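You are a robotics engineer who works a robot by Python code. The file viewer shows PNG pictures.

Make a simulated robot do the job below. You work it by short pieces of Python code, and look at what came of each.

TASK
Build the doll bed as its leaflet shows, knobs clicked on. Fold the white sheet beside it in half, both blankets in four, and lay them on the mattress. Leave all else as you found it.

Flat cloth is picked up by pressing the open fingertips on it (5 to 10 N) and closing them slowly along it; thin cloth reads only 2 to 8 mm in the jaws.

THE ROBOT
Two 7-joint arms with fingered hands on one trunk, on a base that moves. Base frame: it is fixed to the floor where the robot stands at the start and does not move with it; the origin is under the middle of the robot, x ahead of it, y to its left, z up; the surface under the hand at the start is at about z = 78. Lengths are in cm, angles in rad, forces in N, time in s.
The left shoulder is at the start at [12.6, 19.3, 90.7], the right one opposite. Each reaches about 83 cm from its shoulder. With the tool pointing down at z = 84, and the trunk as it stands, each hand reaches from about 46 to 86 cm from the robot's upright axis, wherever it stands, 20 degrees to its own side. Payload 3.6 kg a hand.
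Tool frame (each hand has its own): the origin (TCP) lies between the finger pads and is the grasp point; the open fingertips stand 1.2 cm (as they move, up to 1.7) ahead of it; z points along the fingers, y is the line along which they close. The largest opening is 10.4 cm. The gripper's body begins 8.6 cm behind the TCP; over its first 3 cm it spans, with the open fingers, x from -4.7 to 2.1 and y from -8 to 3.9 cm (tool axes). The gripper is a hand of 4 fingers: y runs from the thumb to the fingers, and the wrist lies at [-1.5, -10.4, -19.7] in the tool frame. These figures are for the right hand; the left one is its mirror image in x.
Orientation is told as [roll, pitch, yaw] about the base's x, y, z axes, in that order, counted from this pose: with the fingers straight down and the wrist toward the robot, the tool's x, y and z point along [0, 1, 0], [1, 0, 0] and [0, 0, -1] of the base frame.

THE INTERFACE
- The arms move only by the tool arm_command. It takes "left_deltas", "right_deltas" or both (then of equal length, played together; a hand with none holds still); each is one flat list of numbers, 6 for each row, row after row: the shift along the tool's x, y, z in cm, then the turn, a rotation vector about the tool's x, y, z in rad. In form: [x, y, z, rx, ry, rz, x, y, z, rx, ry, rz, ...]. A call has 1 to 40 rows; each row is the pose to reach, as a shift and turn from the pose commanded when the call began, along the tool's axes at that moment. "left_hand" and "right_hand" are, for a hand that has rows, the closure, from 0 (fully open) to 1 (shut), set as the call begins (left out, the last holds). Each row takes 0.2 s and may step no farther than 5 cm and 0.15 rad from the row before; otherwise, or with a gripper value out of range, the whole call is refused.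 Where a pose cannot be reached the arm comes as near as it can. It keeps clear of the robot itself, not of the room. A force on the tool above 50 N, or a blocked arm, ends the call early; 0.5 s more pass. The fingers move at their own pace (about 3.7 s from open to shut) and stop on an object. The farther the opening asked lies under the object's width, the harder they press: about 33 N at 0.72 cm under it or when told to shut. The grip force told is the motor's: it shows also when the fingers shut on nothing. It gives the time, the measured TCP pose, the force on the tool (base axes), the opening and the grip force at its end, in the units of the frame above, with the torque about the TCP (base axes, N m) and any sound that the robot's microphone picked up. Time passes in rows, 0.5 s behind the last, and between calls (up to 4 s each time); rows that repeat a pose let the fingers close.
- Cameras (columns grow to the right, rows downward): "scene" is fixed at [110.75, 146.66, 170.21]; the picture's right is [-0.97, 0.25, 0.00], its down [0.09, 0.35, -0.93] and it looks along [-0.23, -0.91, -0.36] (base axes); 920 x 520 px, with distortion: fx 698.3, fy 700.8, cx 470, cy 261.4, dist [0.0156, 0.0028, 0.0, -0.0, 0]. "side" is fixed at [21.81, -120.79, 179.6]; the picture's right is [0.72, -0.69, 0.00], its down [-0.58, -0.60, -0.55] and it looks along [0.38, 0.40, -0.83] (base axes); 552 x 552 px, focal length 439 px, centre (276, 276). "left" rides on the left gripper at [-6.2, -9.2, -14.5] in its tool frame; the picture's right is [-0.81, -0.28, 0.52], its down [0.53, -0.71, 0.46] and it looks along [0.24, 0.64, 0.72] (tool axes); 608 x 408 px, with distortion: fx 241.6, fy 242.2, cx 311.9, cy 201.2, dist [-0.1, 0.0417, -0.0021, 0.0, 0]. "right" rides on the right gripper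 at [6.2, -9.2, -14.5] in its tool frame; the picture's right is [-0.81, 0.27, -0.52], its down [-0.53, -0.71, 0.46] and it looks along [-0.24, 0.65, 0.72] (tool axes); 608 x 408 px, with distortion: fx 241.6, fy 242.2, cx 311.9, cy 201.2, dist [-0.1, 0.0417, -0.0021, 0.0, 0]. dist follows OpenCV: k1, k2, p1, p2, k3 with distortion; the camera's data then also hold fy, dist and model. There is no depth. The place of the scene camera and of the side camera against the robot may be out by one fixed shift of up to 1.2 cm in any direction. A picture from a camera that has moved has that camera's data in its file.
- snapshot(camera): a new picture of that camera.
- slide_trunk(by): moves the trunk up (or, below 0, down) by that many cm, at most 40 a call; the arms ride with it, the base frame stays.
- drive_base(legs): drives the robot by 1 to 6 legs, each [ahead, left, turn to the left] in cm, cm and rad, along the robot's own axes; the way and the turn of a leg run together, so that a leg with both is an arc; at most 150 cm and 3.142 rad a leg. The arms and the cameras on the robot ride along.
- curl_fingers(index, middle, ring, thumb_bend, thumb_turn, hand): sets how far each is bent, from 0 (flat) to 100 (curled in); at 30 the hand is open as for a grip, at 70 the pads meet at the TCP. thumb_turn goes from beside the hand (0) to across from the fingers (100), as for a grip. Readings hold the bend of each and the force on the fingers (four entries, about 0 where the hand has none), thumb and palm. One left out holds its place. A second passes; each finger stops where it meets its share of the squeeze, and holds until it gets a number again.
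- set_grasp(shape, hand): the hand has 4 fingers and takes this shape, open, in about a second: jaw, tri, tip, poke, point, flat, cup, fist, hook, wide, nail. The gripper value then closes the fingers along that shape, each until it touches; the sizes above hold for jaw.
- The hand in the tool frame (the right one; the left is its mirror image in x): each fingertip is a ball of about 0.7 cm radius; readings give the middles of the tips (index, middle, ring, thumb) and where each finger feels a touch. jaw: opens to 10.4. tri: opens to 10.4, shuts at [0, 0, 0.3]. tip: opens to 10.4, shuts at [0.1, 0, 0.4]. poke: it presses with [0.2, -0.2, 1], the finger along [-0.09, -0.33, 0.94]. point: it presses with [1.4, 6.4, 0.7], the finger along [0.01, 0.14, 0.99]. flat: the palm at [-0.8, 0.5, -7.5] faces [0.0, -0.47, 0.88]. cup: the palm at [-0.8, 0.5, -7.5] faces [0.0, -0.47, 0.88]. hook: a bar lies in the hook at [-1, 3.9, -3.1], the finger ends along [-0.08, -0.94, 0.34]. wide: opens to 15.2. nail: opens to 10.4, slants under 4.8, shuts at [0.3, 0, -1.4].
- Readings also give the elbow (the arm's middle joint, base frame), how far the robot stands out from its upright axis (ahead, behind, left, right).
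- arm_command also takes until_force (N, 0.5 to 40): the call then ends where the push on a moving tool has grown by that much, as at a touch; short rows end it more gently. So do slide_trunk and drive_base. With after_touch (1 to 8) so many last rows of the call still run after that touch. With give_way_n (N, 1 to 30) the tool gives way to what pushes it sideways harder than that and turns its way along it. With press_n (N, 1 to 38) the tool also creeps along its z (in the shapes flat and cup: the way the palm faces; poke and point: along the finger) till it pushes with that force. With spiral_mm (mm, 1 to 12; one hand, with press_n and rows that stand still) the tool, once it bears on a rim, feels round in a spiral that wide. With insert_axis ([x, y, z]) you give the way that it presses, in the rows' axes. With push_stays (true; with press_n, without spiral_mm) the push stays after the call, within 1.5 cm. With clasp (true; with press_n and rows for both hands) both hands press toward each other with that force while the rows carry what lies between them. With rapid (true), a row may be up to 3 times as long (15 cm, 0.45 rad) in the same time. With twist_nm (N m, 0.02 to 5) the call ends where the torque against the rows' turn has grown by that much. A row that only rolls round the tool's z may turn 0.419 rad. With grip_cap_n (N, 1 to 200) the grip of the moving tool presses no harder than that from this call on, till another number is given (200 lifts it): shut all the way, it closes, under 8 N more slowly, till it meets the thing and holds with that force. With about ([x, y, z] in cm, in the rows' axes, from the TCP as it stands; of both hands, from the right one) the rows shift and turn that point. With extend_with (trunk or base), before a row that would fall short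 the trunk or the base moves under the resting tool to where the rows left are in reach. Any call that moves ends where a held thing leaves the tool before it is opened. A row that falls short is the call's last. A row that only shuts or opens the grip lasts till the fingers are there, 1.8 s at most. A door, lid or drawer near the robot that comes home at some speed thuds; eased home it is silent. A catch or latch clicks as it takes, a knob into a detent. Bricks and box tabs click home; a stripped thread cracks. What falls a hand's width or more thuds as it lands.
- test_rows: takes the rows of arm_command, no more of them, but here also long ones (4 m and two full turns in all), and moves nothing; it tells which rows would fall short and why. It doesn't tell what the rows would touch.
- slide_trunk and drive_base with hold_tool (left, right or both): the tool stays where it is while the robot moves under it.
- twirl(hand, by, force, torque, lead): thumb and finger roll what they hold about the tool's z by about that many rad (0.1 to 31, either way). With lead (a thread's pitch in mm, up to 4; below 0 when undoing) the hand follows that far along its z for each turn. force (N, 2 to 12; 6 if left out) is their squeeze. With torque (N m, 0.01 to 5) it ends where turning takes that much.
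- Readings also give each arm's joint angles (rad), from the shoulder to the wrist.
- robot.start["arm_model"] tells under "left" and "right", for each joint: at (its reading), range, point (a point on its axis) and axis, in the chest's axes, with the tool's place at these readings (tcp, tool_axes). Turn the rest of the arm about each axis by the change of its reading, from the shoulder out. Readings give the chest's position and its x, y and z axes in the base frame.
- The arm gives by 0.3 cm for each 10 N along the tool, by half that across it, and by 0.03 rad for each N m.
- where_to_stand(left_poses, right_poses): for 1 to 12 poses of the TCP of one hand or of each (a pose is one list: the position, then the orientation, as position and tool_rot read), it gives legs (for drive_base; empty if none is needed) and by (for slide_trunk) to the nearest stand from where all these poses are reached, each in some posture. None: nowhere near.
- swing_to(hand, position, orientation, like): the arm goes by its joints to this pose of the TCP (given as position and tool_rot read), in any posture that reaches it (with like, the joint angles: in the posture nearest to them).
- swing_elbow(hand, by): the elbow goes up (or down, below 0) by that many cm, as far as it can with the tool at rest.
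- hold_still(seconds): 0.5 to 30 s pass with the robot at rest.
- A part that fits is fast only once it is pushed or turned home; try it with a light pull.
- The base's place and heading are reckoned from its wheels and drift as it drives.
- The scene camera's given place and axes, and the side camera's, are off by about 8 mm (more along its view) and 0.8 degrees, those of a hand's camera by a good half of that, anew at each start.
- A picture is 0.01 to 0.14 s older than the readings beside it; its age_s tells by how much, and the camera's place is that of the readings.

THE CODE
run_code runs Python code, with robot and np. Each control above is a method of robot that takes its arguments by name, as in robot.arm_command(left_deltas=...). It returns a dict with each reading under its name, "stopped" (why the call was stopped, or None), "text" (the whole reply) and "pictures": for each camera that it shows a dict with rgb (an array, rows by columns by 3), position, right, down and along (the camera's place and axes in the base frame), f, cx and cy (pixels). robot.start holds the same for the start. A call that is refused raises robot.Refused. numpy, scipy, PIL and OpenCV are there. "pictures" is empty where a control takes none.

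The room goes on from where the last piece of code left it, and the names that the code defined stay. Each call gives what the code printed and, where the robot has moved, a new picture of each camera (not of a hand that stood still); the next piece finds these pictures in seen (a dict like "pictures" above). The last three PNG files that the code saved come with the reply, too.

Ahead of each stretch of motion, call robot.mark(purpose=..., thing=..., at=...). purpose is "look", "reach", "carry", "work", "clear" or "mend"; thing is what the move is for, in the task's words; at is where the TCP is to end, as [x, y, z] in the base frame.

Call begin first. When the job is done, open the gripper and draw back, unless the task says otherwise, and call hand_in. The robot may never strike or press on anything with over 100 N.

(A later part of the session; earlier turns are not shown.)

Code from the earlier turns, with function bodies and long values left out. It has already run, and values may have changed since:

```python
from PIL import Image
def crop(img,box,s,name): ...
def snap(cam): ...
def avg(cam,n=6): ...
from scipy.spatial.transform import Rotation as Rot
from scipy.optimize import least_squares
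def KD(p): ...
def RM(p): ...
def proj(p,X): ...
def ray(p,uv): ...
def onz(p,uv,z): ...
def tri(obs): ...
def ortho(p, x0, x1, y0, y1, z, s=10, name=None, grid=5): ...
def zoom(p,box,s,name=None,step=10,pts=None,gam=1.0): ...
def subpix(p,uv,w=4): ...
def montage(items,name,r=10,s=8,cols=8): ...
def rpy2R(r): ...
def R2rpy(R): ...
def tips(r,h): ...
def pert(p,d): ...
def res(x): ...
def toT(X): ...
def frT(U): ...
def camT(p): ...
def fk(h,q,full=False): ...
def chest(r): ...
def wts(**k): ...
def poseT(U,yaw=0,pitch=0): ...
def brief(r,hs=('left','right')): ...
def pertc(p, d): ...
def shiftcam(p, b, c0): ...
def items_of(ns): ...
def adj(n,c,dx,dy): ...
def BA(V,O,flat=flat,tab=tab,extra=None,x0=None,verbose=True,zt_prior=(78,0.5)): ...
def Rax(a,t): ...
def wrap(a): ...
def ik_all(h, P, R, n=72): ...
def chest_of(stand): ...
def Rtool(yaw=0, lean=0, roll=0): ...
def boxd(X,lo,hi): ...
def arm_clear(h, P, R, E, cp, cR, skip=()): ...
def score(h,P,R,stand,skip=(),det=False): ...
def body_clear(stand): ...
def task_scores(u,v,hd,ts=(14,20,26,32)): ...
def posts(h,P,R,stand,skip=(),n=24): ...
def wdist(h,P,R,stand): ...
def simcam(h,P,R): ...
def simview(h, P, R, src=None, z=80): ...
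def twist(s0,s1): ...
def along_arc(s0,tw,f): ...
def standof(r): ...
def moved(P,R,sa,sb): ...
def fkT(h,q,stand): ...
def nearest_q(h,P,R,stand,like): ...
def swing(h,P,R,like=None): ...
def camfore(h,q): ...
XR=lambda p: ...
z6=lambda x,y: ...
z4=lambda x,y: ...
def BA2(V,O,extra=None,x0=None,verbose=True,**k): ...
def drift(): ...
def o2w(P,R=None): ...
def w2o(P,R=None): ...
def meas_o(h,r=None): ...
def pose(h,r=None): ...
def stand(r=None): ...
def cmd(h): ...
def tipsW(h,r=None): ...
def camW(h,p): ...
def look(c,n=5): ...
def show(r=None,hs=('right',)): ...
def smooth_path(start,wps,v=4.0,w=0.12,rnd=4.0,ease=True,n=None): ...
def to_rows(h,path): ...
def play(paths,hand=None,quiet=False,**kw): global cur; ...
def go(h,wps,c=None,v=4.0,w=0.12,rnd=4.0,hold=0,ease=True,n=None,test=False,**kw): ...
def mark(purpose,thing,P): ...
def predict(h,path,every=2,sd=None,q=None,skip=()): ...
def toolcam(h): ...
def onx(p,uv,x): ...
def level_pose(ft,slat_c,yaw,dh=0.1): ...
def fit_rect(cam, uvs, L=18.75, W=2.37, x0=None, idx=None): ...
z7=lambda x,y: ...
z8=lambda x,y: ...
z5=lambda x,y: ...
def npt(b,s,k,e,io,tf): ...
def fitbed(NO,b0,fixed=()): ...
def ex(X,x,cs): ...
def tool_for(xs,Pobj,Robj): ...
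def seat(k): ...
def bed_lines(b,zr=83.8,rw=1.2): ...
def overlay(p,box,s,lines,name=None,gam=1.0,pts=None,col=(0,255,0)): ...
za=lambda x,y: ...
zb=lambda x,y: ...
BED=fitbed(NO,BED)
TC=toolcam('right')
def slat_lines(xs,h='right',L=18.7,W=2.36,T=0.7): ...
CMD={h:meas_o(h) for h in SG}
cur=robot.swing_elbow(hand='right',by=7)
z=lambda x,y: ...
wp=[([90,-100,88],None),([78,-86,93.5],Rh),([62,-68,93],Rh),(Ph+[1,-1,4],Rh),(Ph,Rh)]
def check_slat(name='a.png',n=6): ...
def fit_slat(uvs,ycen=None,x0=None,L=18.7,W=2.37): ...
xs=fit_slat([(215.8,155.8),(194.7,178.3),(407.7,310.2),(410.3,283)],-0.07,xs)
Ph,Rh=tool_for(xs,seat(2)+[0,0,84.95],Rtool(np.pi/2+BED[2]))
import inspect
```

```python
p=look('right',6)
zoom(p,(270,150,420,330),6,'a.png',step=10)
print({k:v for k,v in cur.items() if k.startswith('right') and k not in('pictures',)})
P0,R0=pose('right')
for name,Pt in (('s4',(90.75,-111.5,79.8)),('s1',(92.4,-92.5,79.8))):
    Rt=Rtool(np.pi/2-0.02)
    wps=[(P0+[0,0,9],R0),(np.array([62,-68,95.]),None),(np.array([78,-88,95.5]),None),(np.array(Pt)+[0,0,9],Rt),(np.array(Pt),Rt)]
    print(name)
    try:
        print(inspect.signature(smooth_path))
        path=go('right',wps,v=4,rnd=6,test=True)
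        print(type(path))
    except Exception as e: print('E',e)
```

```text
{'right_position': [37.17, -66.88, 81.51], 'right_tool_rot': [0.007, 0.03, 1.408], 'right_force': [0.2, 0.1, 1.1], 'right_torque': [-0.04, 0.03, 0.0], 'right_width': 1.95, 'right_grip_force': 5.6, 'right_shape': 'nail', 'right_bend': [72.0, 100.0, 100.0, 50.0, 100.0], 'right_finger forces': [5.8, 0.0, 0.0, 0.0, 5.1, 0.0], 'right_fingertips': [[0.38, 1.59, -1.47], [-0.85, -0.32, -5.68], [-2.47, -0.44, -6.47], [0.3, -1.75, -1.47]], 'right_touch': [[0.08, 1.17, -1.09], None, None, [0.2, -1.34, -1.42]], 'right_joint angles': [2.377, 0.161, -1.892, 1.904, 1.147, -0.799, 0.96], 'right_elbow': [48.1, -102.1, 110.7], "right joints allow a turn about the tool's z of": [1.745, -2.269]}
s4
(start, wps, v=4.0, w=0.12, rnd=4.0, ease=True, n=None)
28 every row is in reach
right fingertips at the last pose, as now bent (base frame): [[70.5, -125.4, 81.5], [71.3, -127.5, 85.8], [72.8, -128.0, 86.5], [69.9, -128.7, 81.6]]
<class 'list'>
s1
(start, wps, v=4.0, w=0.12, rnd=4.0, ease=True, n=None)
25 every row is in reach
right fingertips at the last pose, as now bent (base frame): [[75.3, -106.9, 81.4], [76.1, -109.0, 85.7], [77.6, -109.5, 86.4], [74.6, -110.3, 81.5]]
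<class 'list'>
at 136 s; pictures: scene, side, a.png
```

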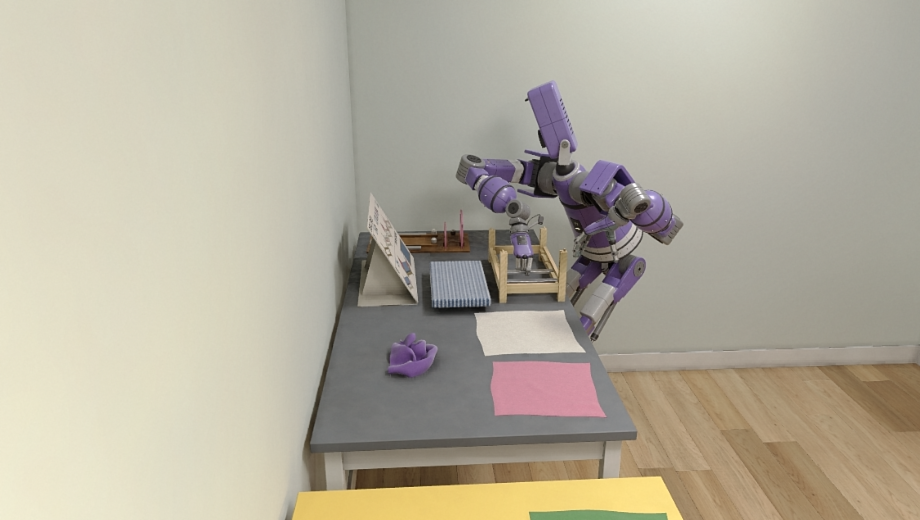

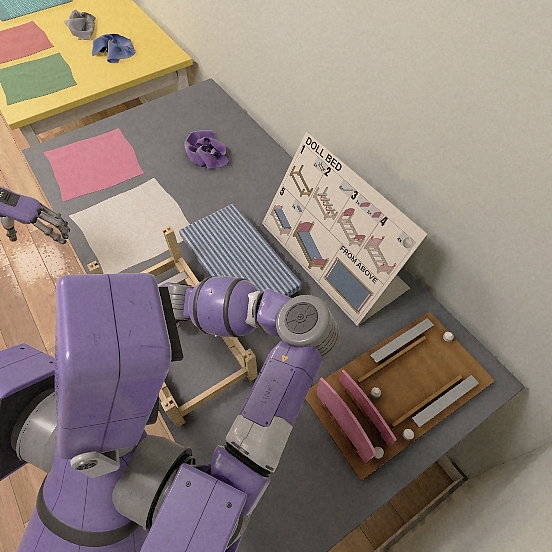

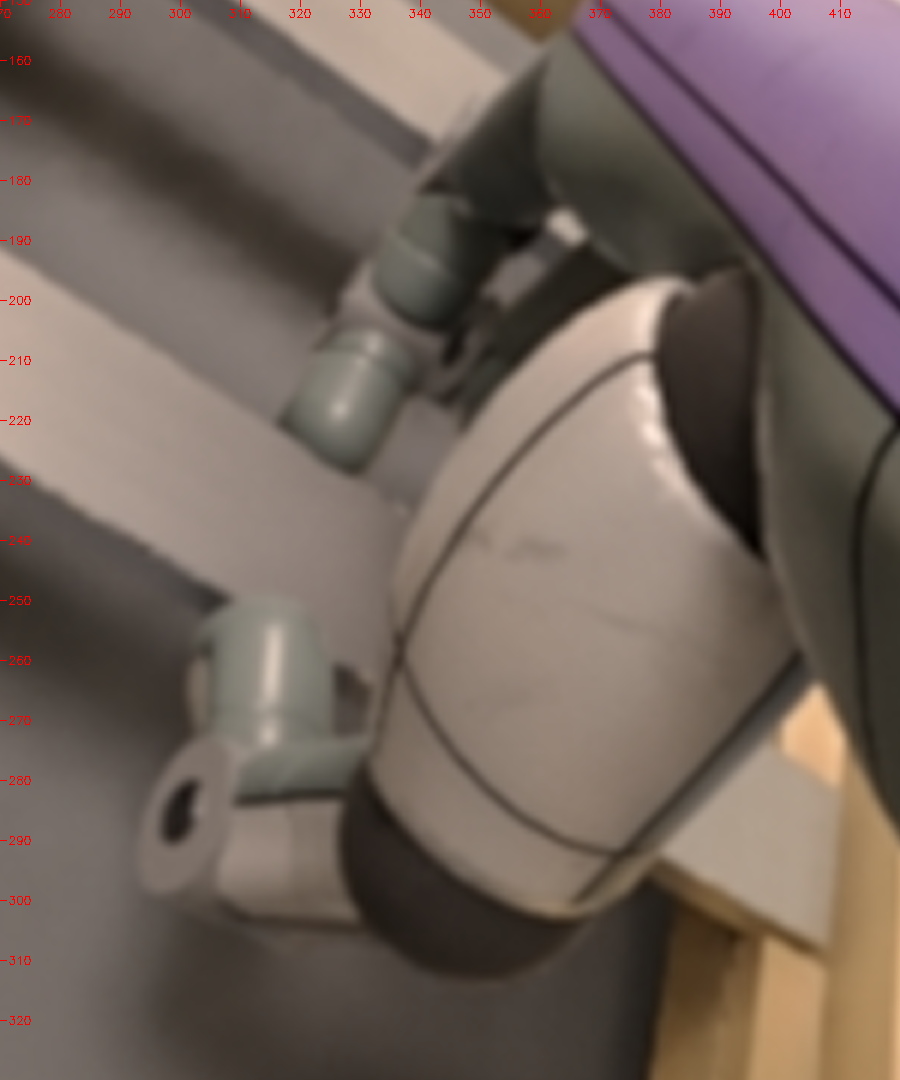

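```python
for name,Pt in (('s4',(90.75,-112.3,79.8)),('s1',(92.4,-92.3,79.8))):
    Rt=Rtool(np.pi/2-0.02)
    wps=[(P0+[0,0,9],R0),(np.array([62,-68,95.]),None),(np.array([78,-88,95.5]),None),(np.array(Pt)+[0,0,9],Rt),(np.array(Pt),Rt)]
    path=go('right',wps,v=4,rnd=6,test=True)
    print(name); predict('right',path,every=3)
print(Rtool(np.pi/2,0,0.1), Rtool(np.pi/2,0.1,0))
```

```text
28 every row is in reach
right fingertips at the last pose, as now bent (base frame): [[70.4, -126.2, 81.5], [71.2, -128.3, 85.8], [72.7, -128.8, 86.5], [69.7, -129.5, 81.6]]
s4
0 [ 47.89 -57.72  81.9 ] [ 2.38  0.15 -1.88  1.9   1.16 -0.81  0.96] elb [ 64.69 -90.62 110.82] room 5.2 self 5.1 dq 0.01 cam [-7.2  6.2]
3 [ 47.9  -57.72  87.72] [ 2.49  0.17 -1.81  1.9   1.34 -0.85  0.87] elb [ 64.23 -91.62 114.53] room 11.0 self 5.9 dq 0.09 cam [-6.7  6.6]
6 [ 54.58 -62.59  92.64] [ 2.56  0.43 -1.76  1.95  1.56 -0.88  0.59] elb [ 66.44 -99.34 115.99] room 15.5 self 7.0 dq 0.12 cam [-5.1  8. ]
9 [ 63.41 -69.78  95.03] [ 2.58  0.72 -1.76  1.94  1.77 -0.94  0.2 ] elb [  67.22 -108.49  114.93] room 14.7 self 11.9 dq 0.12 cam [-2.5  9.1]
12 [ 70.75 -78.94  95.27] [ 2.59  1.   -1.78  1.89  1.93 -1.03 -0.17] elb [  65.74 -116.81  112.66] room 9.7 self 14.9 dq 0.13 cam [0.3 9.5]
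15 [ 77.94 -88.17  95.29] [ 2.58  1.18 -1.77  1.71  2.05 -1.18 -0.54] elb [  63.7  -121.69  110.58] room 4.8 self 16.5 dq 0.12 cam [3.5 8.8]
18 [ 83.36 -98.22  92.68] [ 2.45  1.33 -1.69  1.49  2.1  -1.31 -0.87] elb [  61.69 -125.01  108.03] room 1.5 self 17.5 dq 0.11 cam [5.7 7.5]
21 [  88.66 -108.32   89.9 ] [ 2.33  1.33 -1.62  1.09  2.17 -1.45 -1.24] elb [  61.88 -124.88  106.94] room 1.6 self 17.5 dq 0.17 cam [7.4 5.9]
24 [  90.75 -112.3    83.3 ] [ 2.17  1.26 -1.67  0.82  2.29 -1.42 -1.51] elb [  63.18 -123.2   105.14] room 3.1 self 17.1 dq 0.06 cam [7.1 6.3]
27 [  90.75 -112.3    79.8 ] [ 2.07  1.24 -1.66  0.79  2.34 -1.37 -1.57] elb [  63.43 -122.76  103.89] room 3.2 self 16.9 dq 0.02 cam [6.6 6.8]
25 every row is in reach
right fingertips at the last pose, as now bent (base frame): [[75.3, -106.7, 81.4], [76.1, -108.8, 85.7], [77.7, -109.3, 86.4], [74.7, -110.1, 81.5]]
s1
0 [ 47.89 -57.72  81.93] [ 2.38  0.15 -1.88  1.9   1.16 -0.81  0.96] elb [ 64.69 -90.62 110.84] room 5.3 self 5.1 dq 0.01 cam [-7.1  6.2]
3 [ 47.94 -57.75  88.24] [ 2.5   0.18 -1.8   1.9   1.36 -0.85  0.86] elb [ 64.19 -91.75 114.86] room 11.6 self 6.0 dq 0.09 cam [-6.7  6.7]
6 [ 55.01 -62.91  92.78] [ 2.54  0.45 -1.74  1.95  1.56 -0.9   0.57] elb [ 66.69 -99.79 115.53] room 15.4 self 7.3 dq 0.12 cam [-5.  8.]
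9 [ 63.56 -69.96  95.04] [ 2.55  0.73 -1.72  1.94  1.76 -0.96  0.2 ] elb [  67.4  -108.66  114.26] room 14.7 self 12.0 dq 0.12 cam [-2.4  9.2]
12 [ 70.7  -78.88  95.27] [ 2.54  1.01 -1.71  1.89  1.9  -1.06 -0.16] elb [  65.96 -116.72  111.87] room 9.8 self 14.9 dq 0.12 cam [0.4 9.5]
15 [ 78.   -87.47  95.22] [ 2.47  1.17 -1.64  1.7   2.01 -1.21 -0.51] elb [  64.22 -121.1   109.63] room 5.4 self 16.3 dq 0.11 cam [3.5 8.8]
18 [ 87.77 -90.92  90.95] [ 2.31  1.07 -1.6   1.25  2.08 -1.25 -0.88] elb [  65.96 -118.17  107.78] room 7.7 self 15.4 dq 0.18 cam [5.4 7.8]
21 [ 92.4  -92.3   83.61] [ 2.15  0.96 -1.6   0.92  2.17 -1.21 -1.15] elb [  67.36 -114.7   104.85] room 7.2 self 14.1 dq 0.06 cam [5.6 7.6]
24 [ 92.4 -92.3  79.8] [ 2.07  0.94 -1.6   0.9   2.19 -1.15 -1.21] elb [  67.4  -114.3   103.21] room 5.6 self 14.0 dq 0.01 cam [5.3 7.9]
[[-1.   0.   0. ]
 [ 0.   1.   0.1]
 [ 0.   0.1 -1. ]] [[-1.   0.   0.1]
 [ 0.   1.   0. ]
 [-0.1  0.  -1. ]]
at 136 s; pictures: scene, side
```

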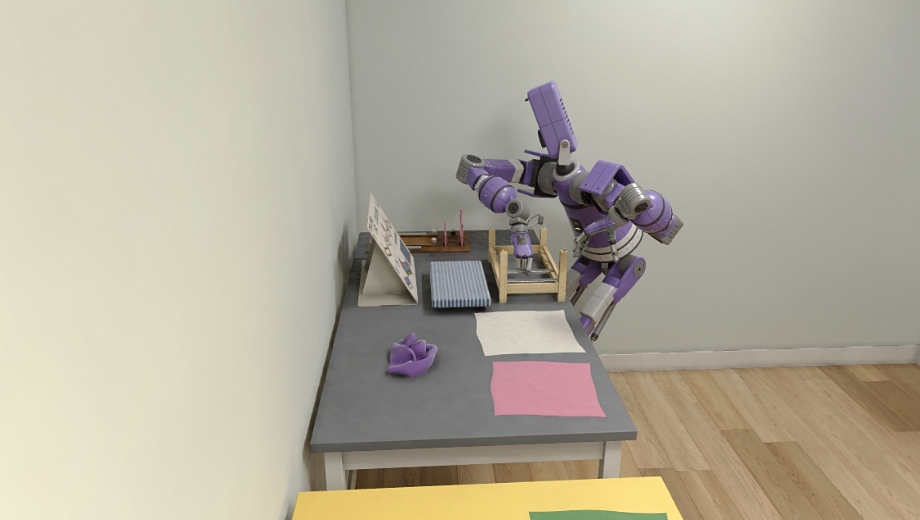

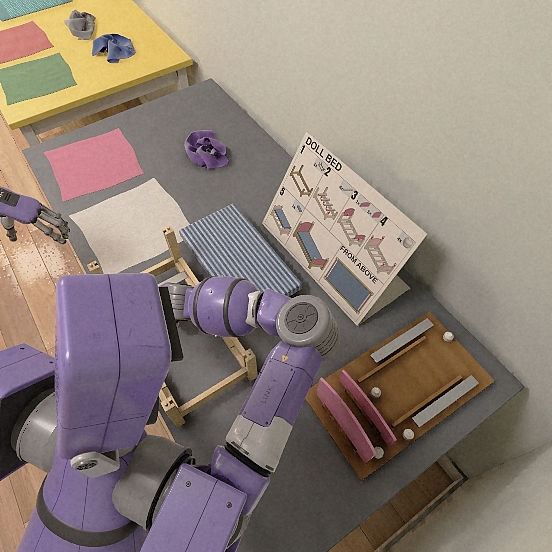

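```python
CMD['right']=meas_o('right')
P0,R0=pose('right')
Rt=Rtool(np.pi/2-0.02)
mark('clear','slat 2',P0+[0,0,6])
path=[(P0+[0,0,0.1],R0)]*3+[(P0+[0,0,0.6],R0),(P0+[0,0,2.0],R0),(P0+[0,0,4.5],R0)]
r=play({'right':path},{'right':0.45},quiet=True)
print(cur['right_fingertips'],cur['right_width'])
Pt=np.array([90.9,-112.6,84.0])
mark('reach','slat 3',Pt)
wps=[(P0+[0,0,10],R0),(np.array([62,-68,95.]),None),(np.array([78,-86,95.]),None),(np.array([90,-100,90.]),None),(Pt+[0,0,2],Rt),(Pt,Rt)]
path=go('right',wps,v=4,rnd=6,test=True); predict('right',path,every=3)
r=go('right',wps,v=4,rnd=6)
print(cur['right_fingertips'],cur['right_width'],tipsW('right'))
```

```text
[[0.1, 3.51, -0.69], [-0.84, -0.39, -4.63], [-2.55, -0.64, -5.63], [0.04, -3.8, -0.8]] 5.76
26 every row is in reach
right fingertips at the last pose, as now bent (base frame): [[71.1, -124.7, 85.0], [71.2, -128.7, 89.0], [72.8, -129.3, 89.9], [69.8, -131.8, 85.1]]
0 [ 47.89 -57.72  86.42] [ 2.47  0.17 -1.82  1.9   1.3  -0.84  0.89] elb [ 64.37 -91.38 113.73] room 9.7 self 5.7 dq 0.02 cam [-6.8  6.5]
3 [ 48.73 -58.33  91.72] [ 2.56  0.22 -1.75  1.9   1.47 -0.88  0.78] elb [ 64.21 -93.17 116.59] room 15.0 self 5.5 dq 0.07 cam [-6.3  7.1]
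6 [ 57.69 -64.86  93.93] [ 2.58  0.53 -1.76  1.95  1.64 -0.89  0.45] elb [  66.92 -102.59  115.99] room 15.1 self 8.4 dq 0.13 cam [-4.3  8.4]
9 [ 66.03 -72.54  95.  ] [ 2.57  0.82 -1.76  1.93  1.82 -0.96  0.08] elb [  67.04 -111.3   114.06] room 15.0 self 13.1 dq 0.12 cam [-1.6  9.3]
12 [ 73.67 -81.13  95.  ] [ 2.54  1.05 -1.74  1.81  1.96 -1.08 -0.29] elb [  65.51 -117.95  111.53] room 8.5 self 15.3 dq 0.12 cam [1.4 9.4]
15 [ 81.13 -89.66  93.69] [ 2.49  1.17 -1.72  1.58  2.06 -1.21 -0.66] elb [  64.16 -121.21  109.59] room 5.3 self 16.4 dq 0.13 cam [4.2 8.5]
18 [ 88.36 -98.08  90.68] [ 2.45  1.17 -1.8   1.19  2.19 -1.31 -1.06] elb [  64.35 -121.06  108.86] room 5.4 self 16.3 dq 0.15 cam [6.2 7.1]
21 [  90.59 -108.27   87.37] [ 2.38  1.24 -1.82  0.94  2.28 -1.41 -1.37] elb [  63.4  -122.79  107.36] room 3.7 self 16.9 dq 0.10 cam [7.1 6.2]
24 [  90.9  -112.6    84.41] [ 2.28  1.25 -1.82  0.8   2.35 -1.43 -1.53] elb [  63.32 -122.99  106.16] room 3.0 self 17.0 dq 0.03 cam [7.1 6.3]
25 [  90.9 -112.6   84. ] [ 2.26  1.25 -1.8   0.8   2.34 -1.43 -1.53] elb [  63.33 -122.98  105.93] room 3.0 self 17.0 dq 0.02 cam [7.  6.3]
t 144.1 stopped: None | trunk 14.7
 right P [  91.11 -112.42   84.23] rpy [0.002 0.004 1.557] F [-0.12  0.08  0.5 ] Tq [-0.04 -0.02 -0.01] w 5.76 g 0.0 ff [0.0, 0.0, 0.0, 0.0, 0.0, 0.1]
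   q [ 2.15  1.23 -1.59  0.74  2.24 -1.49 -1.52] elb [  63.6 -121.9  105.1] camfore [7.4 5.9]
  > right joints allow a turn about the tool's z of: [3.84, -0.175]
  > stops so far: 1
[[0.1, 3.51, -0.69], [-0.84, -0.39, -4.63], [-2.55, -0.64, -5.63], [0.04, -3.8, -0.8]] 5.76 [[  91.05 -108.91   84.91]
 [  91.95 -112.81   88.86]
 [  93.66 -113.08   89.86]
 [  91.02 -116.22   85.05]]
at 144 s; pictures: scene, right, side
```

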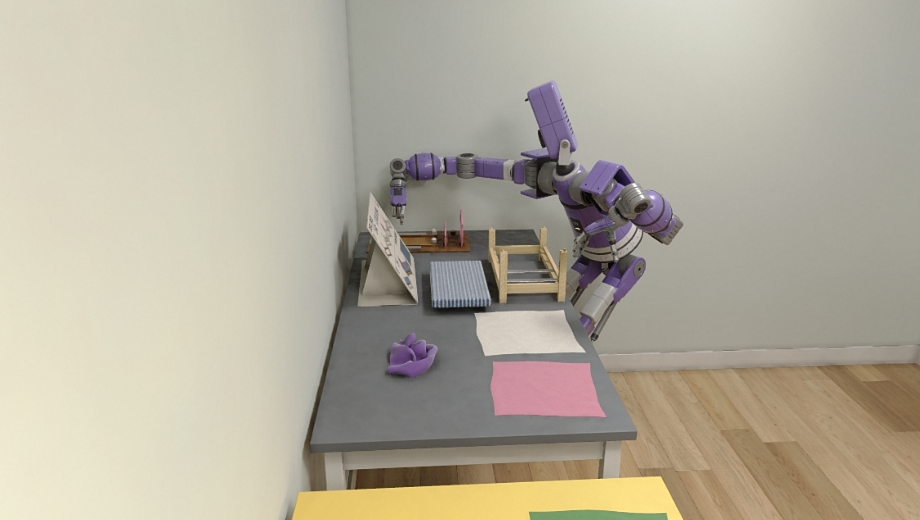

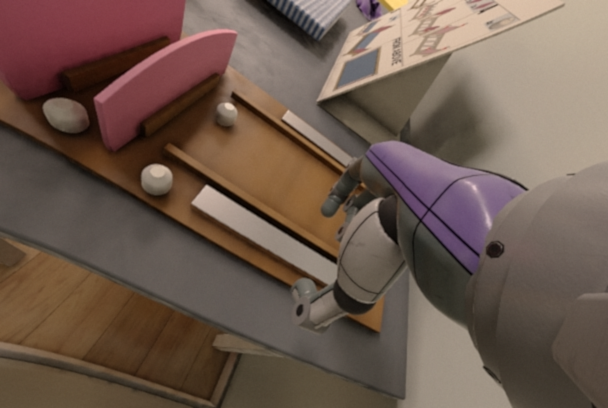

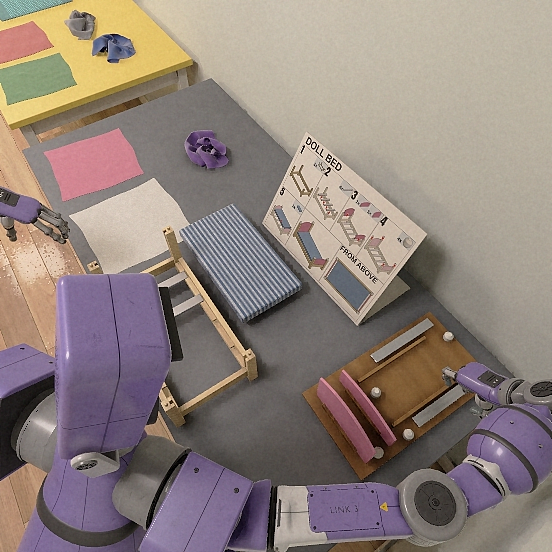

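```python
p=look('right',8)
zoom(p,(150,130,400,350),4.5,'a.png',step=10)
ortho(p,76,104,-116,-104,79.57,40,'b.png',1)
```

```text
at 144 s; pictures: a.png, b.png
```

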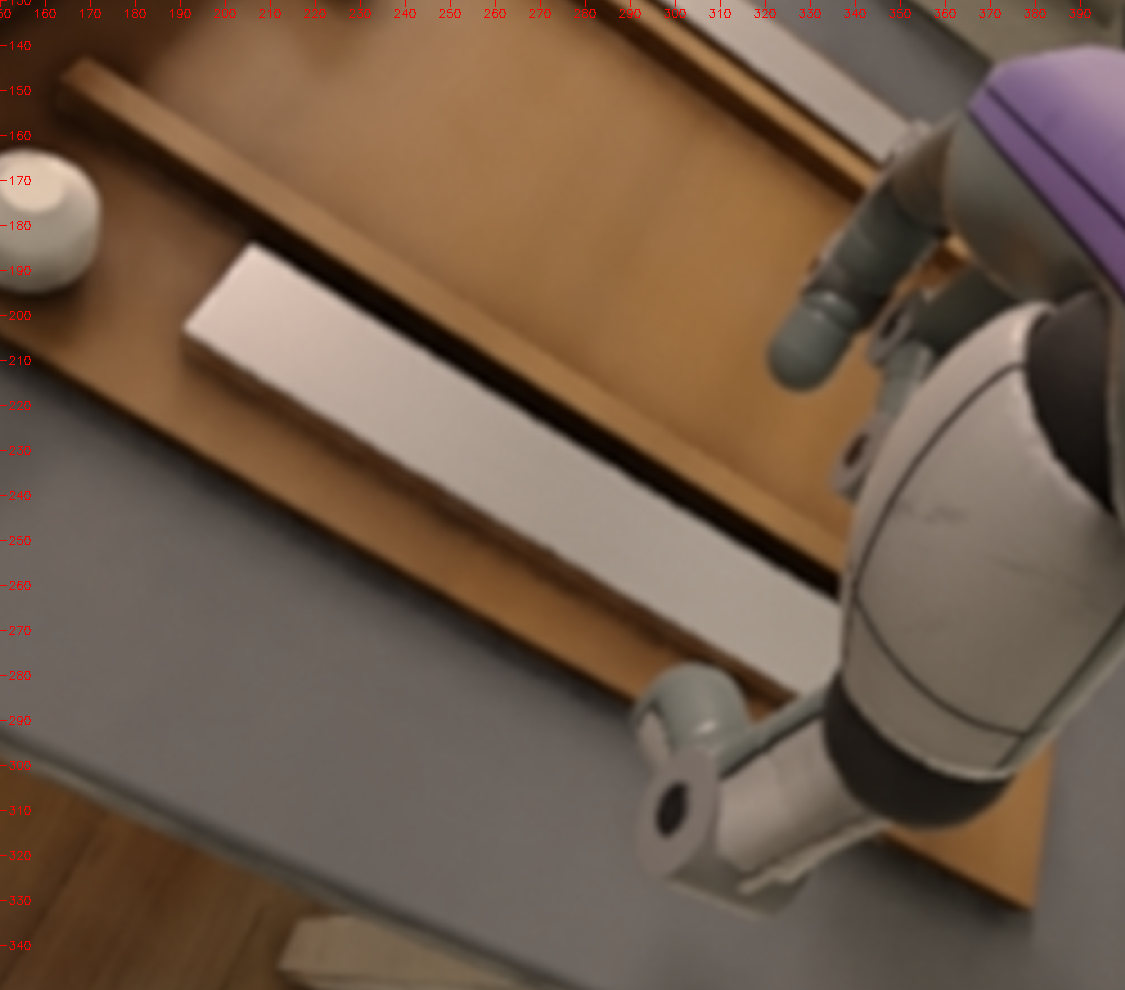

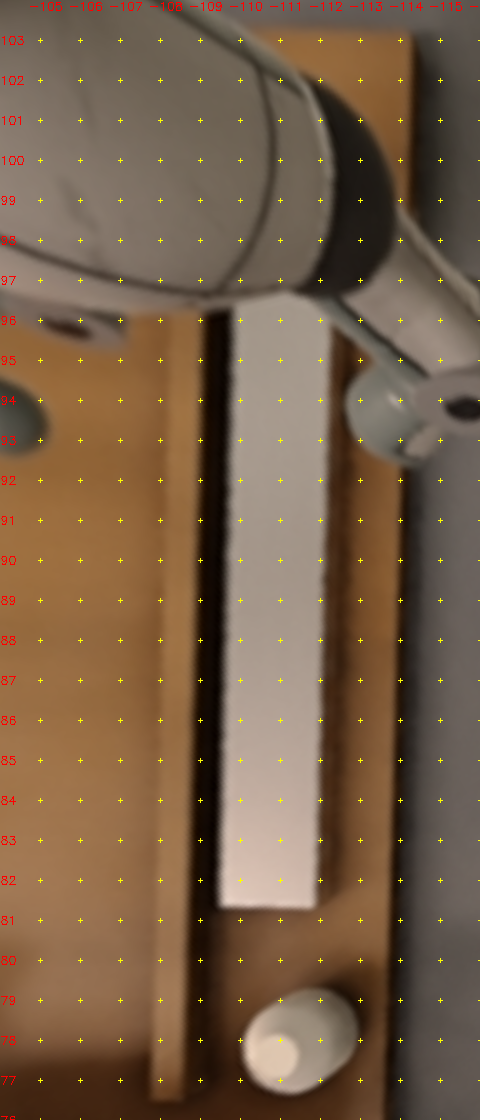

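```python
CMD['right']=meas_o('right')
ti=np.array(cur['right_fingertips'][0]); tt=np.array(cur['right_fingertips'][3])
Rp=Rtool(0.85,0,-0.06)
def tcp_for(W,R,t): return np.array(W,float)-R@np.array(t)
A=tcp_for((99.05,-108.6,82.0),Rp,ti); B=tcp_for((99.05,-108.6,79.72),Rp,ti)
C=tcp_for((98.8,-111.0,79.72),Rp,ti); D=tcp_for((97.5,-113.4,79.72),Rp,ti)
for X in (B,C,D): print(X, X+Rp@tt)
path=go('right',[(A,Rp),(B,Rp),(C,Rp),(D,Rp)],v=2,rnd=0.5,test=True); predict('right',path,every=2)
mark('reach','slat 3',B)
r=go('right',[(A+[-1,0,1.0],None),(A,Rp)],v=3,rnd=1.5)
print(tipsW('right'))
p=look('right',6)
ortho(p,88,106,-116,-102,79.57,50,'b.png',1)
```

```text
[  96.81 -111.34   79.19] [  94.27 -114.11   80.16]
[  96.56 -113.74   79.19] [  94.02 -116.51   80.16]
[  95.26 -116.14   79.19] [  92.72 -118.91   80.16]
13 every row is in reach
right fingertips at the last pose, as now bent (base frame): [[76.6, -130.3, 79.8], [74.2, -133.2, 84.0], [75.0, -134.6, 85.0], [71.0, -134.8, 80.2]]
0 [  91.29 -112.39   84.14] [ 2.15  1.24 -1.59  0.78  2.24 -1.46 -1.49] elb [  63.52 -122.71  105.09] room 3.3 self 16.9 dq 0.04 cam [7.3 6. ]
2 [  92.7  -112.12   83.46] [ 2.17  1.27 -1.64  0.85  2.23 -1.31 -1.33] elb [  63.06 -123.37  105.18] room 3.1 self 17.1 dq 0.10 cam [6.5 6.9]
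4 [  94.44 -111.79   82.62] [ 2.17  1.29 -1.67  0.93  2.17 -1.14 -1.1 ] elb [  62.68 -123.89  105.12] room 2.6 self 17.3 dq 0.12 cam [5. 8.]
6 [  96.18 -111.46   81.78] [ 2.16  1.29 -1.69  0.99  2.05 -0.99 -0.83] elb [  62.63 -123.97  105.03] room 2.5 self 17.3 dq 0.14 cam [3.2 8.9]
8 [  96.8  -111.42   79.24] [ 2.11  1.28 -1.71  0.99  2.04 -0.89 -0.77] elb [  62.86 -123.61  104.35] room 2.9 self 17.2 dq 0.04 cam [2.2 9.2]
10 [  95.99 -114.78   79.19] [ 2.09  1.33 -1.69  0.97  2.09 -0.92 -0.85] elb [  61.81 -124.98  104.32] room 1.5 self 17.5 dq 0.04 cam [2.7 9.1]
12 [  95.26 -116.14   79.19] [ 2.13  1.37 -1.75  0.99  2.11 -0.91 -0.87] elb [  61.09 -125.85  104.62] room 0.6 self 17.7 dq 0.02 cam [2.7 9.1]
t 145.1 stopped: None | trunk 14.7
 right P [  93.6  -111.75   83.32] rpy [0.    0.004 1.555] F [-0.21  0.06  0.7 ] Tq [-0.05 -0.02 -0.01] w 5.76 g 0.2 ff [0.0, 0.1, 0.0, 0.0, 0.0, 0.0]
   q [ 2.12  0.96 -1.57  0.24  2.25 -1.62 -1.72] elb [  67.09 -114.5   104.3 ] camfore [7.6 5.6]
  > right hand out of reach, approached as far as the arm can: row 2 (row 2: the arm is stretched; short by 0.3 cm and 0.0 rad)
  > right joints allow a turn about the tool's z of: [0.0, 0.0]
  > stops so far: 1
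[[  93.55 -108.24   84.  ]
 [  94.43 -112.13   87.95]
 [  96.14 -112.41   88.95]
 [  93.5  -115.55   84.14]]
at 145 s; pictures: scene, right, side, b.png
```

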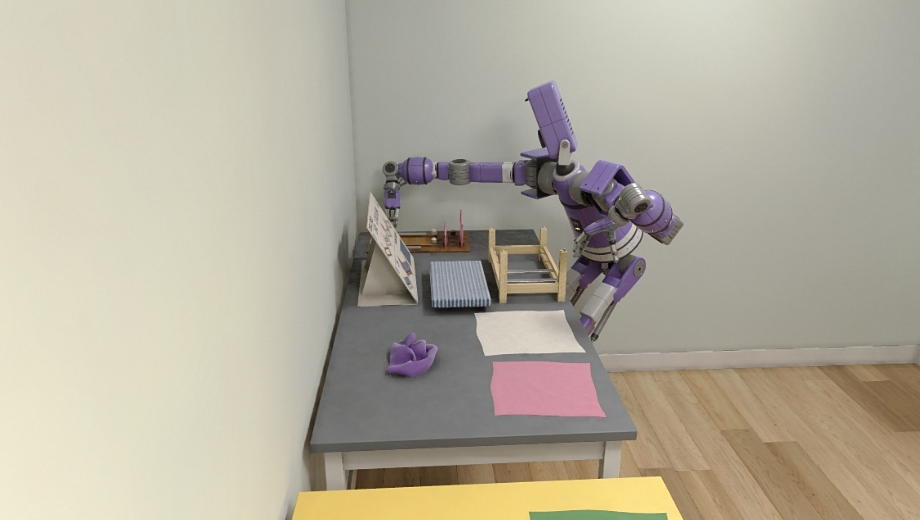

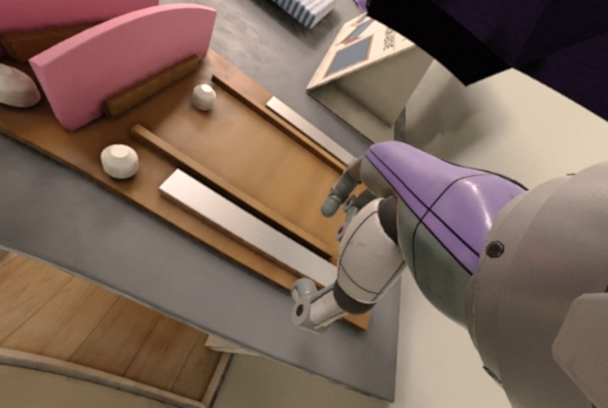

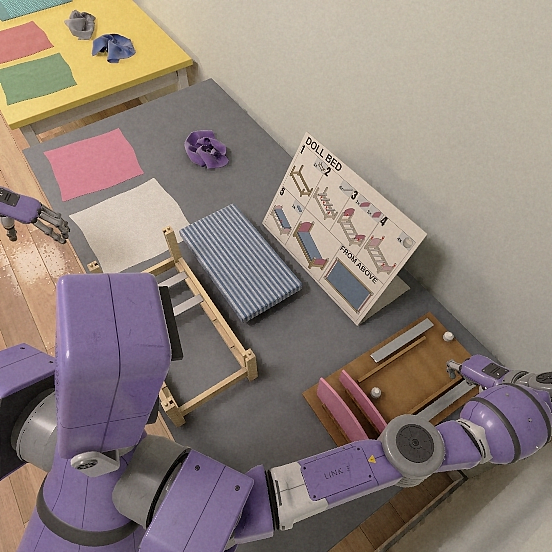

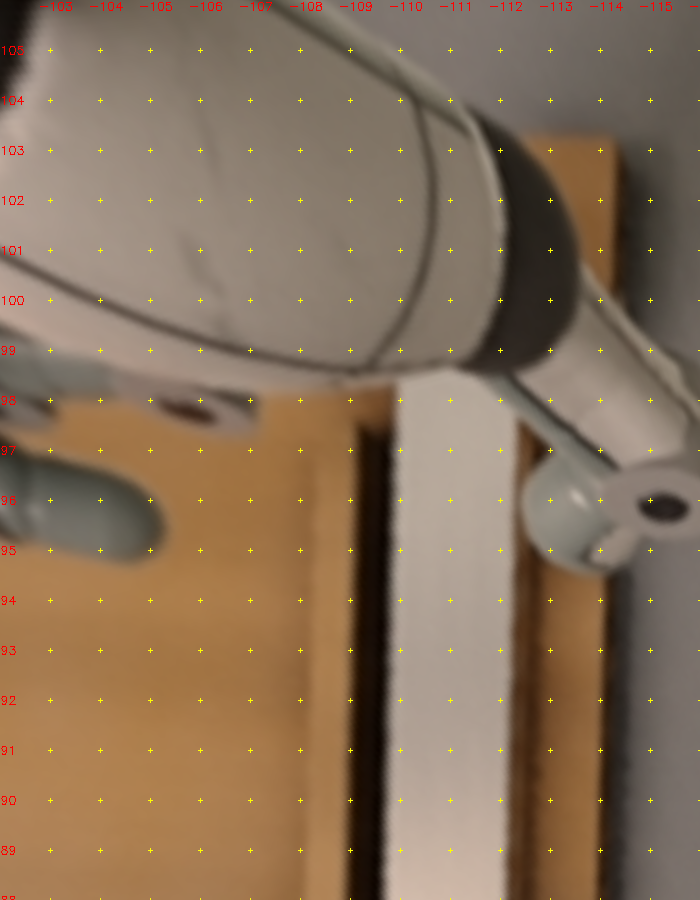

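```python
CMD['right']=meas_o('right')
from scipy.spatial.transform import Rotation as Ro
def Rv(a): return Ro.from_rotvec([0,a,0]).as_matrix()
def Ru(a): return Ro.from_rotvec([a,0,0]).as_matrix()
def Rz(a): return Ro.from_rotvec([0,0,a]).as_matrix()
Rp=Rv(0.12)@Rtool(0.85,0,-0.12)
print(Rp)
A=tcp_for((98.8,-108.6,81.8),Rp,ti); B=tcp_for((98.8,-108.6,79.72),Rp,ti)
C=tcp_for((98.7,-111.0,79.72),Rp,ti); D=tcp_for((97.5,-113.4,79.72),Rp,ti)
for X in (B,C,D): print(X, X+Rp@tt)
P0,R0=pose('right')
path=go('right',[(P0+[-0.3,0,-0.3],Rv(0.04)@Rtool(1.25,0,-0.04)),(A,Rp),(B,Rp),(C,Rp),(D,Rp)],v=2,rnd=0.5,test=True); predict('right',path,every=2)
```

```text
[[-0.76  0.64 -0.12]
 [ 0.66  0.75 -0.12]
 [ 0.01 -0.17 -0.99]]
[  96.53 -111.37   79.63] [  94.15 -114.08   81.06]
[  96.43 -113.77   79.63] [  94.05 -116.48   81.06]
[  95.23 -116.17   79.63] [  92.85 -118.88   81.06]
13 every row is in reach
right fingertips at the last pose, as now bent (base frame): [[76.7, -130.4, 79.7], [74.8, -133.1, 84.3], [75.7, -134.4, 85.2], [71.2, -134.8, 81.0]]
0 [  93.57 -111.75   83.3 ] [ 2.12  1.07 -1.57  0.47  2.24 -1.53 -1.6 ] elb [  66.12 -117.96  104.47] room 4.9 self 15.3 dq 0.23 cam [7.5 5.8]
2 [  93.41 -111.75   83.13] [ 2.14  1.2  -1.62  0.73  2.23 -1.36 -1.35] elb [  64.29 -121.49  104.89] room 4.4 self 16.5 dq 0.15 cam [6.8 6.6]
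4 [  94.11 -111.65   82.69] [ 2.15  1.24 -1.63  0.85  2.13 -1.22 -1.08] elb [  63.57 -122.63  105.03] room 3.9 self 16.9 dq 0.12 cam [5.7 7.6]
6 [  95.82 -111.45   82.  ] [ 2.18  1.2  -1.69  0.85  2.03 -1.14 -0.84] elb [  64.23 -121.6   105.26] room 4.9 self 16.6 dq 0.12 cam [4.4 8.4]
8 [  96.53 -111.43   79.69] [ 2.15  1.17 -1.73  0.82  2.02 -1.07 -0.76] elb [  64.72 -120.74  104.64] room 5.8 self 16.3 dq 0.04 cam [3.6 8.7]
10 [  95.92 -114.79   79.63] [ 2.14  1.21 -1.73  0.79  2.06 -1.09 -0.84] elb [  63.98 -121.98  104.61] room 4.5 self 16.7 dq 0.03 cam [4.1 8.5]
12 [  95.23 -116.17   79.63] [ 2.17  1.25 -1.77  0.82  2.08 -1.09 -0.86] elb [  63.32 -123.    104.85] room 3.3 self 17.0 dq 0.01 cam [4.1 8.5]
at 145 s; pictures: scene, side
```

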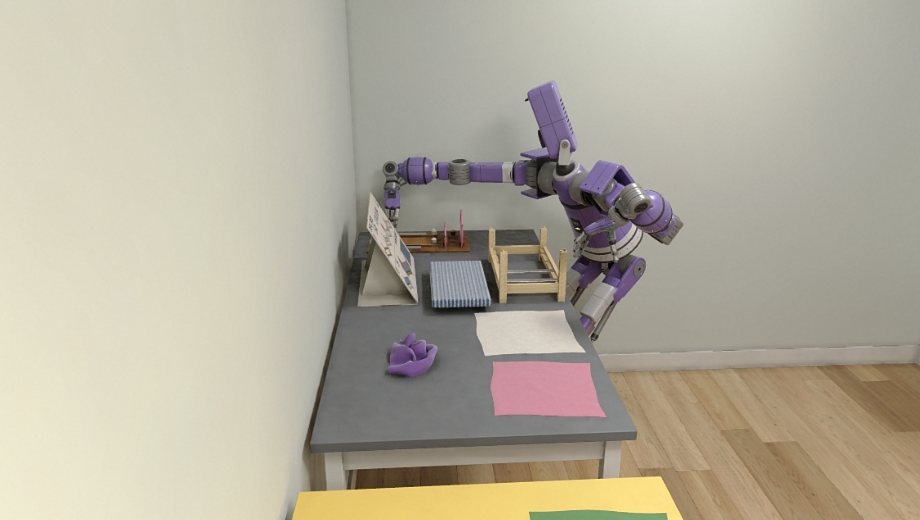

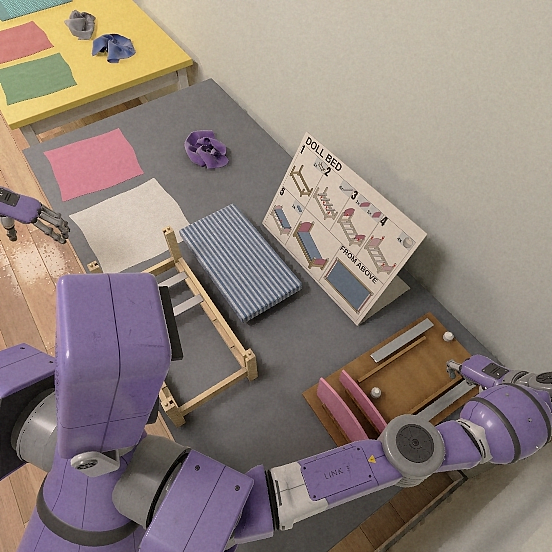

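```python
Rp=Rv(0.12)@Rtool(0.85,0,-0.08)
A=tcp_for((98.8,-108.6,81.5),Rp,ti); B=tcp_for((98.8,-108.6,79.72),Rp,ti)
C=tcp_for((98.7,-111.0,79.72),Rp,ti); D=tcp_for((97.5,-113.4,79.72),Rp,ti)
mark('reach','slat 3',B)
r=go('right',[(P0+[-0.3,0,-0.3],Rv(0.04)@Rtool(1.25,0,-0.03)),(A,Rp)],v=2,w=0.11,rnd=0.5)
print(tipsW('right'))
CMD['right']=meas_o('right')
r=go('right',[(B,Rp)],v=0.5,ease=False,until_force=3)
print(tipsW('right'))
if r['stopped'] is None and abs(tipsW('right')[0][2]-79.72)<0.15:
    mark('work','slat 3',D)
    r=go('right',[(C,Rp),(D,Rp)],v=0.6,rnd=1.5)
    print(tipsW('right'))
p=look('right',6)
ortho(p,78,104,-120,-104,79.57,40,'b.png',1)
```

```text
t 147.3 stopped: None | trunk 14.7
 right P [  96.62 -111.41   81.33] rpy [0.038 0.138 0.853] F [ 0.25 -0.26  0.7 ] Tq [0.01 0.06 0.02] w 5.76 g 0.0 ff [0.1, 0.0, 0.0, 0.0, 0.0, 0.0]
   q [ 2.17  1.16 -1.72  0.77  2.06 -1.11 -0.79] elb [  64.54 -120.32  105.  ] camfore [4.  8.6]
  > right joints allow a turn about the tool's z of: [2.269, -0.175]
  > stops so far: 1
[[  98.92 -108.67   81.53]
 [  97.55 -111.89   85.93]
 [  98.79 -113.13   86.89]
 [  94.21 -114.16   82.65]]
t 148.6 stopped: None | trunk 14.7
 right P [  96.46 -111.34   79.52] rpy [0.038 0.138 0.864] F [0.18 0.13 0.4 ] Tq [-0.03  0.07  0.01] w 5.76 g 0.0 ff [0.0, 0.0, 0.0, 0.1, 0.0, 0.0]
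   q [ 2.12  1.16 -1.7   0.77  2.09 -1.08 -0.82] elb [  64.53 -120.22  104.3 ] camfore [3.9 8.6]
  > right joints allow a turn about the tool's z of: [2.269, -0.175]
  > stops so far: 1
[[  98.72 -108.57   79.72]
 [  97.39 -111.81   84.12]
 [  98.64 -113.03   85.08]
 [  94.08 -114.11   80.84]]
t 151.2 stopped: None | trunk 14.7
 right P [  95.22 -116.17   79.49] rpy [0.038 0.138 0.864] F [ 0.31 -0.05  0.3 ] Tq [-0.01  0.05  0.01] w 5.76 g 0.0 ff [0.0, 0.0, 0.0, 0.0, 0.1, 0.0]
   q [ 2.14  1.24 -1.75  0.75  2.15 -1.1  -0.93] elb [  63.35 -122.25  104.5 ] camfore [4.4 8.4]
  > right joints allow a turn about the tool's z of: [2.443, -0.175]
  > stops so far: 1
[[  97.49 -113.4    79.69]
 [  96.16 -116.64   84.09]
 [  97.41 -117.86   85.05]
 [  92.84 -118.94   80.81]]
at 151 s; pictures: scene, right, side, b.png
```

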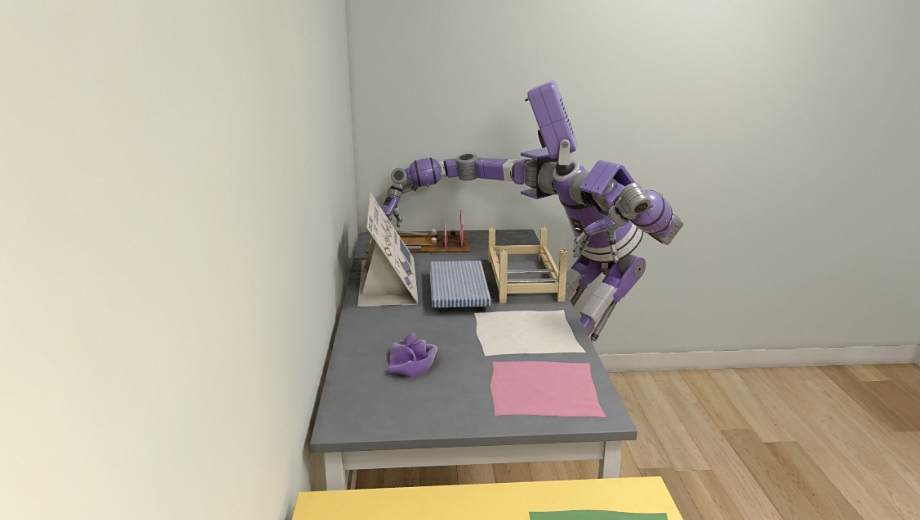

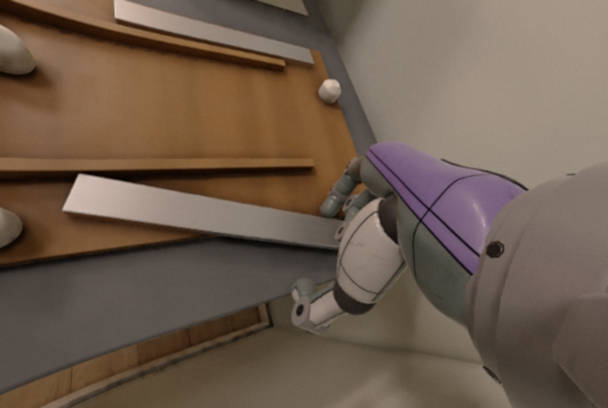

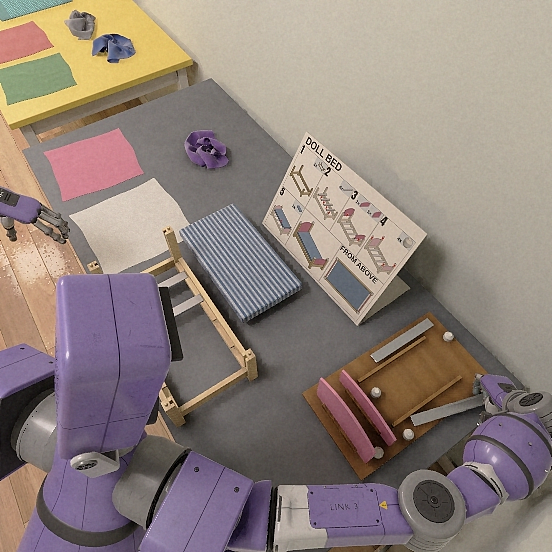

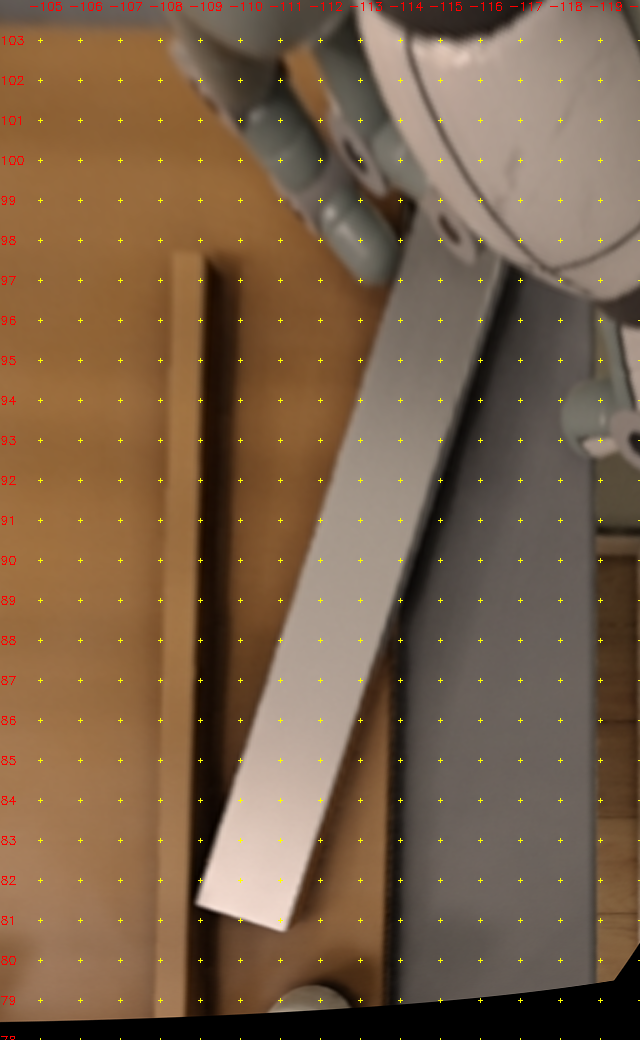

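```python
CMD['right']=meas_o('right')
P0,R0=pose('right')
Rg=Rtool(np.pi/2-0.308,0,0.08)
tc=np.array([0.21,-0.05,-1.45])
ctr=np.array([89.98,-112.86,0])+0.12*np.array([-0.303,-0.953,0])
G=tcp_for(ctr+[0,0,79.38],Rg,tc)
wps=[(P0+[-0.5,0.8,1.8],R0),(G+[0.5,0,3.6],Rg),(G+[0,0,2.0],Rg)]
path=go('right',wps,v=2,rnd=1.5,test=True); predict('right',path,every=2)
```

```text
8 every row is in reach
right fingertips at the last pose, as now bent (base frame): [[71.0, -125.4, 80.9], [69.9, -129.5, 84.6], [71.2, -130.6, 85.4], [67.7, -131.7, 80.4]]
0 [  95.08 -115.93   80.02] [ 2.15  1.26 -1.73  0.81  2.11 -1.1  -0.88] elb [  63.13 -123.25  104.72] room 2.8 self 17.1 dq 0.06 cam [4.2 8.5]
2 [  93.71 -114.75   81.35] [ 2.18  1.33 -1.72  0.93  2.14 -1.11 -0.93] elb [  61.92 -124.87  105.1 ] room 1.6 self 17.5 dq 0.10 cam [4.5 8.3]
4 [  91.86 -113.61   81.46] [ 2.12  1.38 -1.68  0.99  2.27 -1.13 -1.15] elb [  60.83 -126.16  104.78] room 0.3 self 17.8 dq 0.11 cam [5.1 8. ]
6 [  90.34 -112.87   80.5 ] [ 2.06  1.41 -1.66  1.03  2.38 -1.13 -1.31] elb [  60.17 -126.85  104.39] room -0.3 self 18.0 dq 0.05 cam [5.2 7.9]
7 [  90.16 -112.87   79.93] [ 2.    1.41 -1.6   1.04  2.37 -1.13 -1.31] elb [  60.05 -126.96  104.08] room -0.5 self 18.0 dq 0.07 cam [5.1 8. ]
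at 151 s; pictures: scene, side
```

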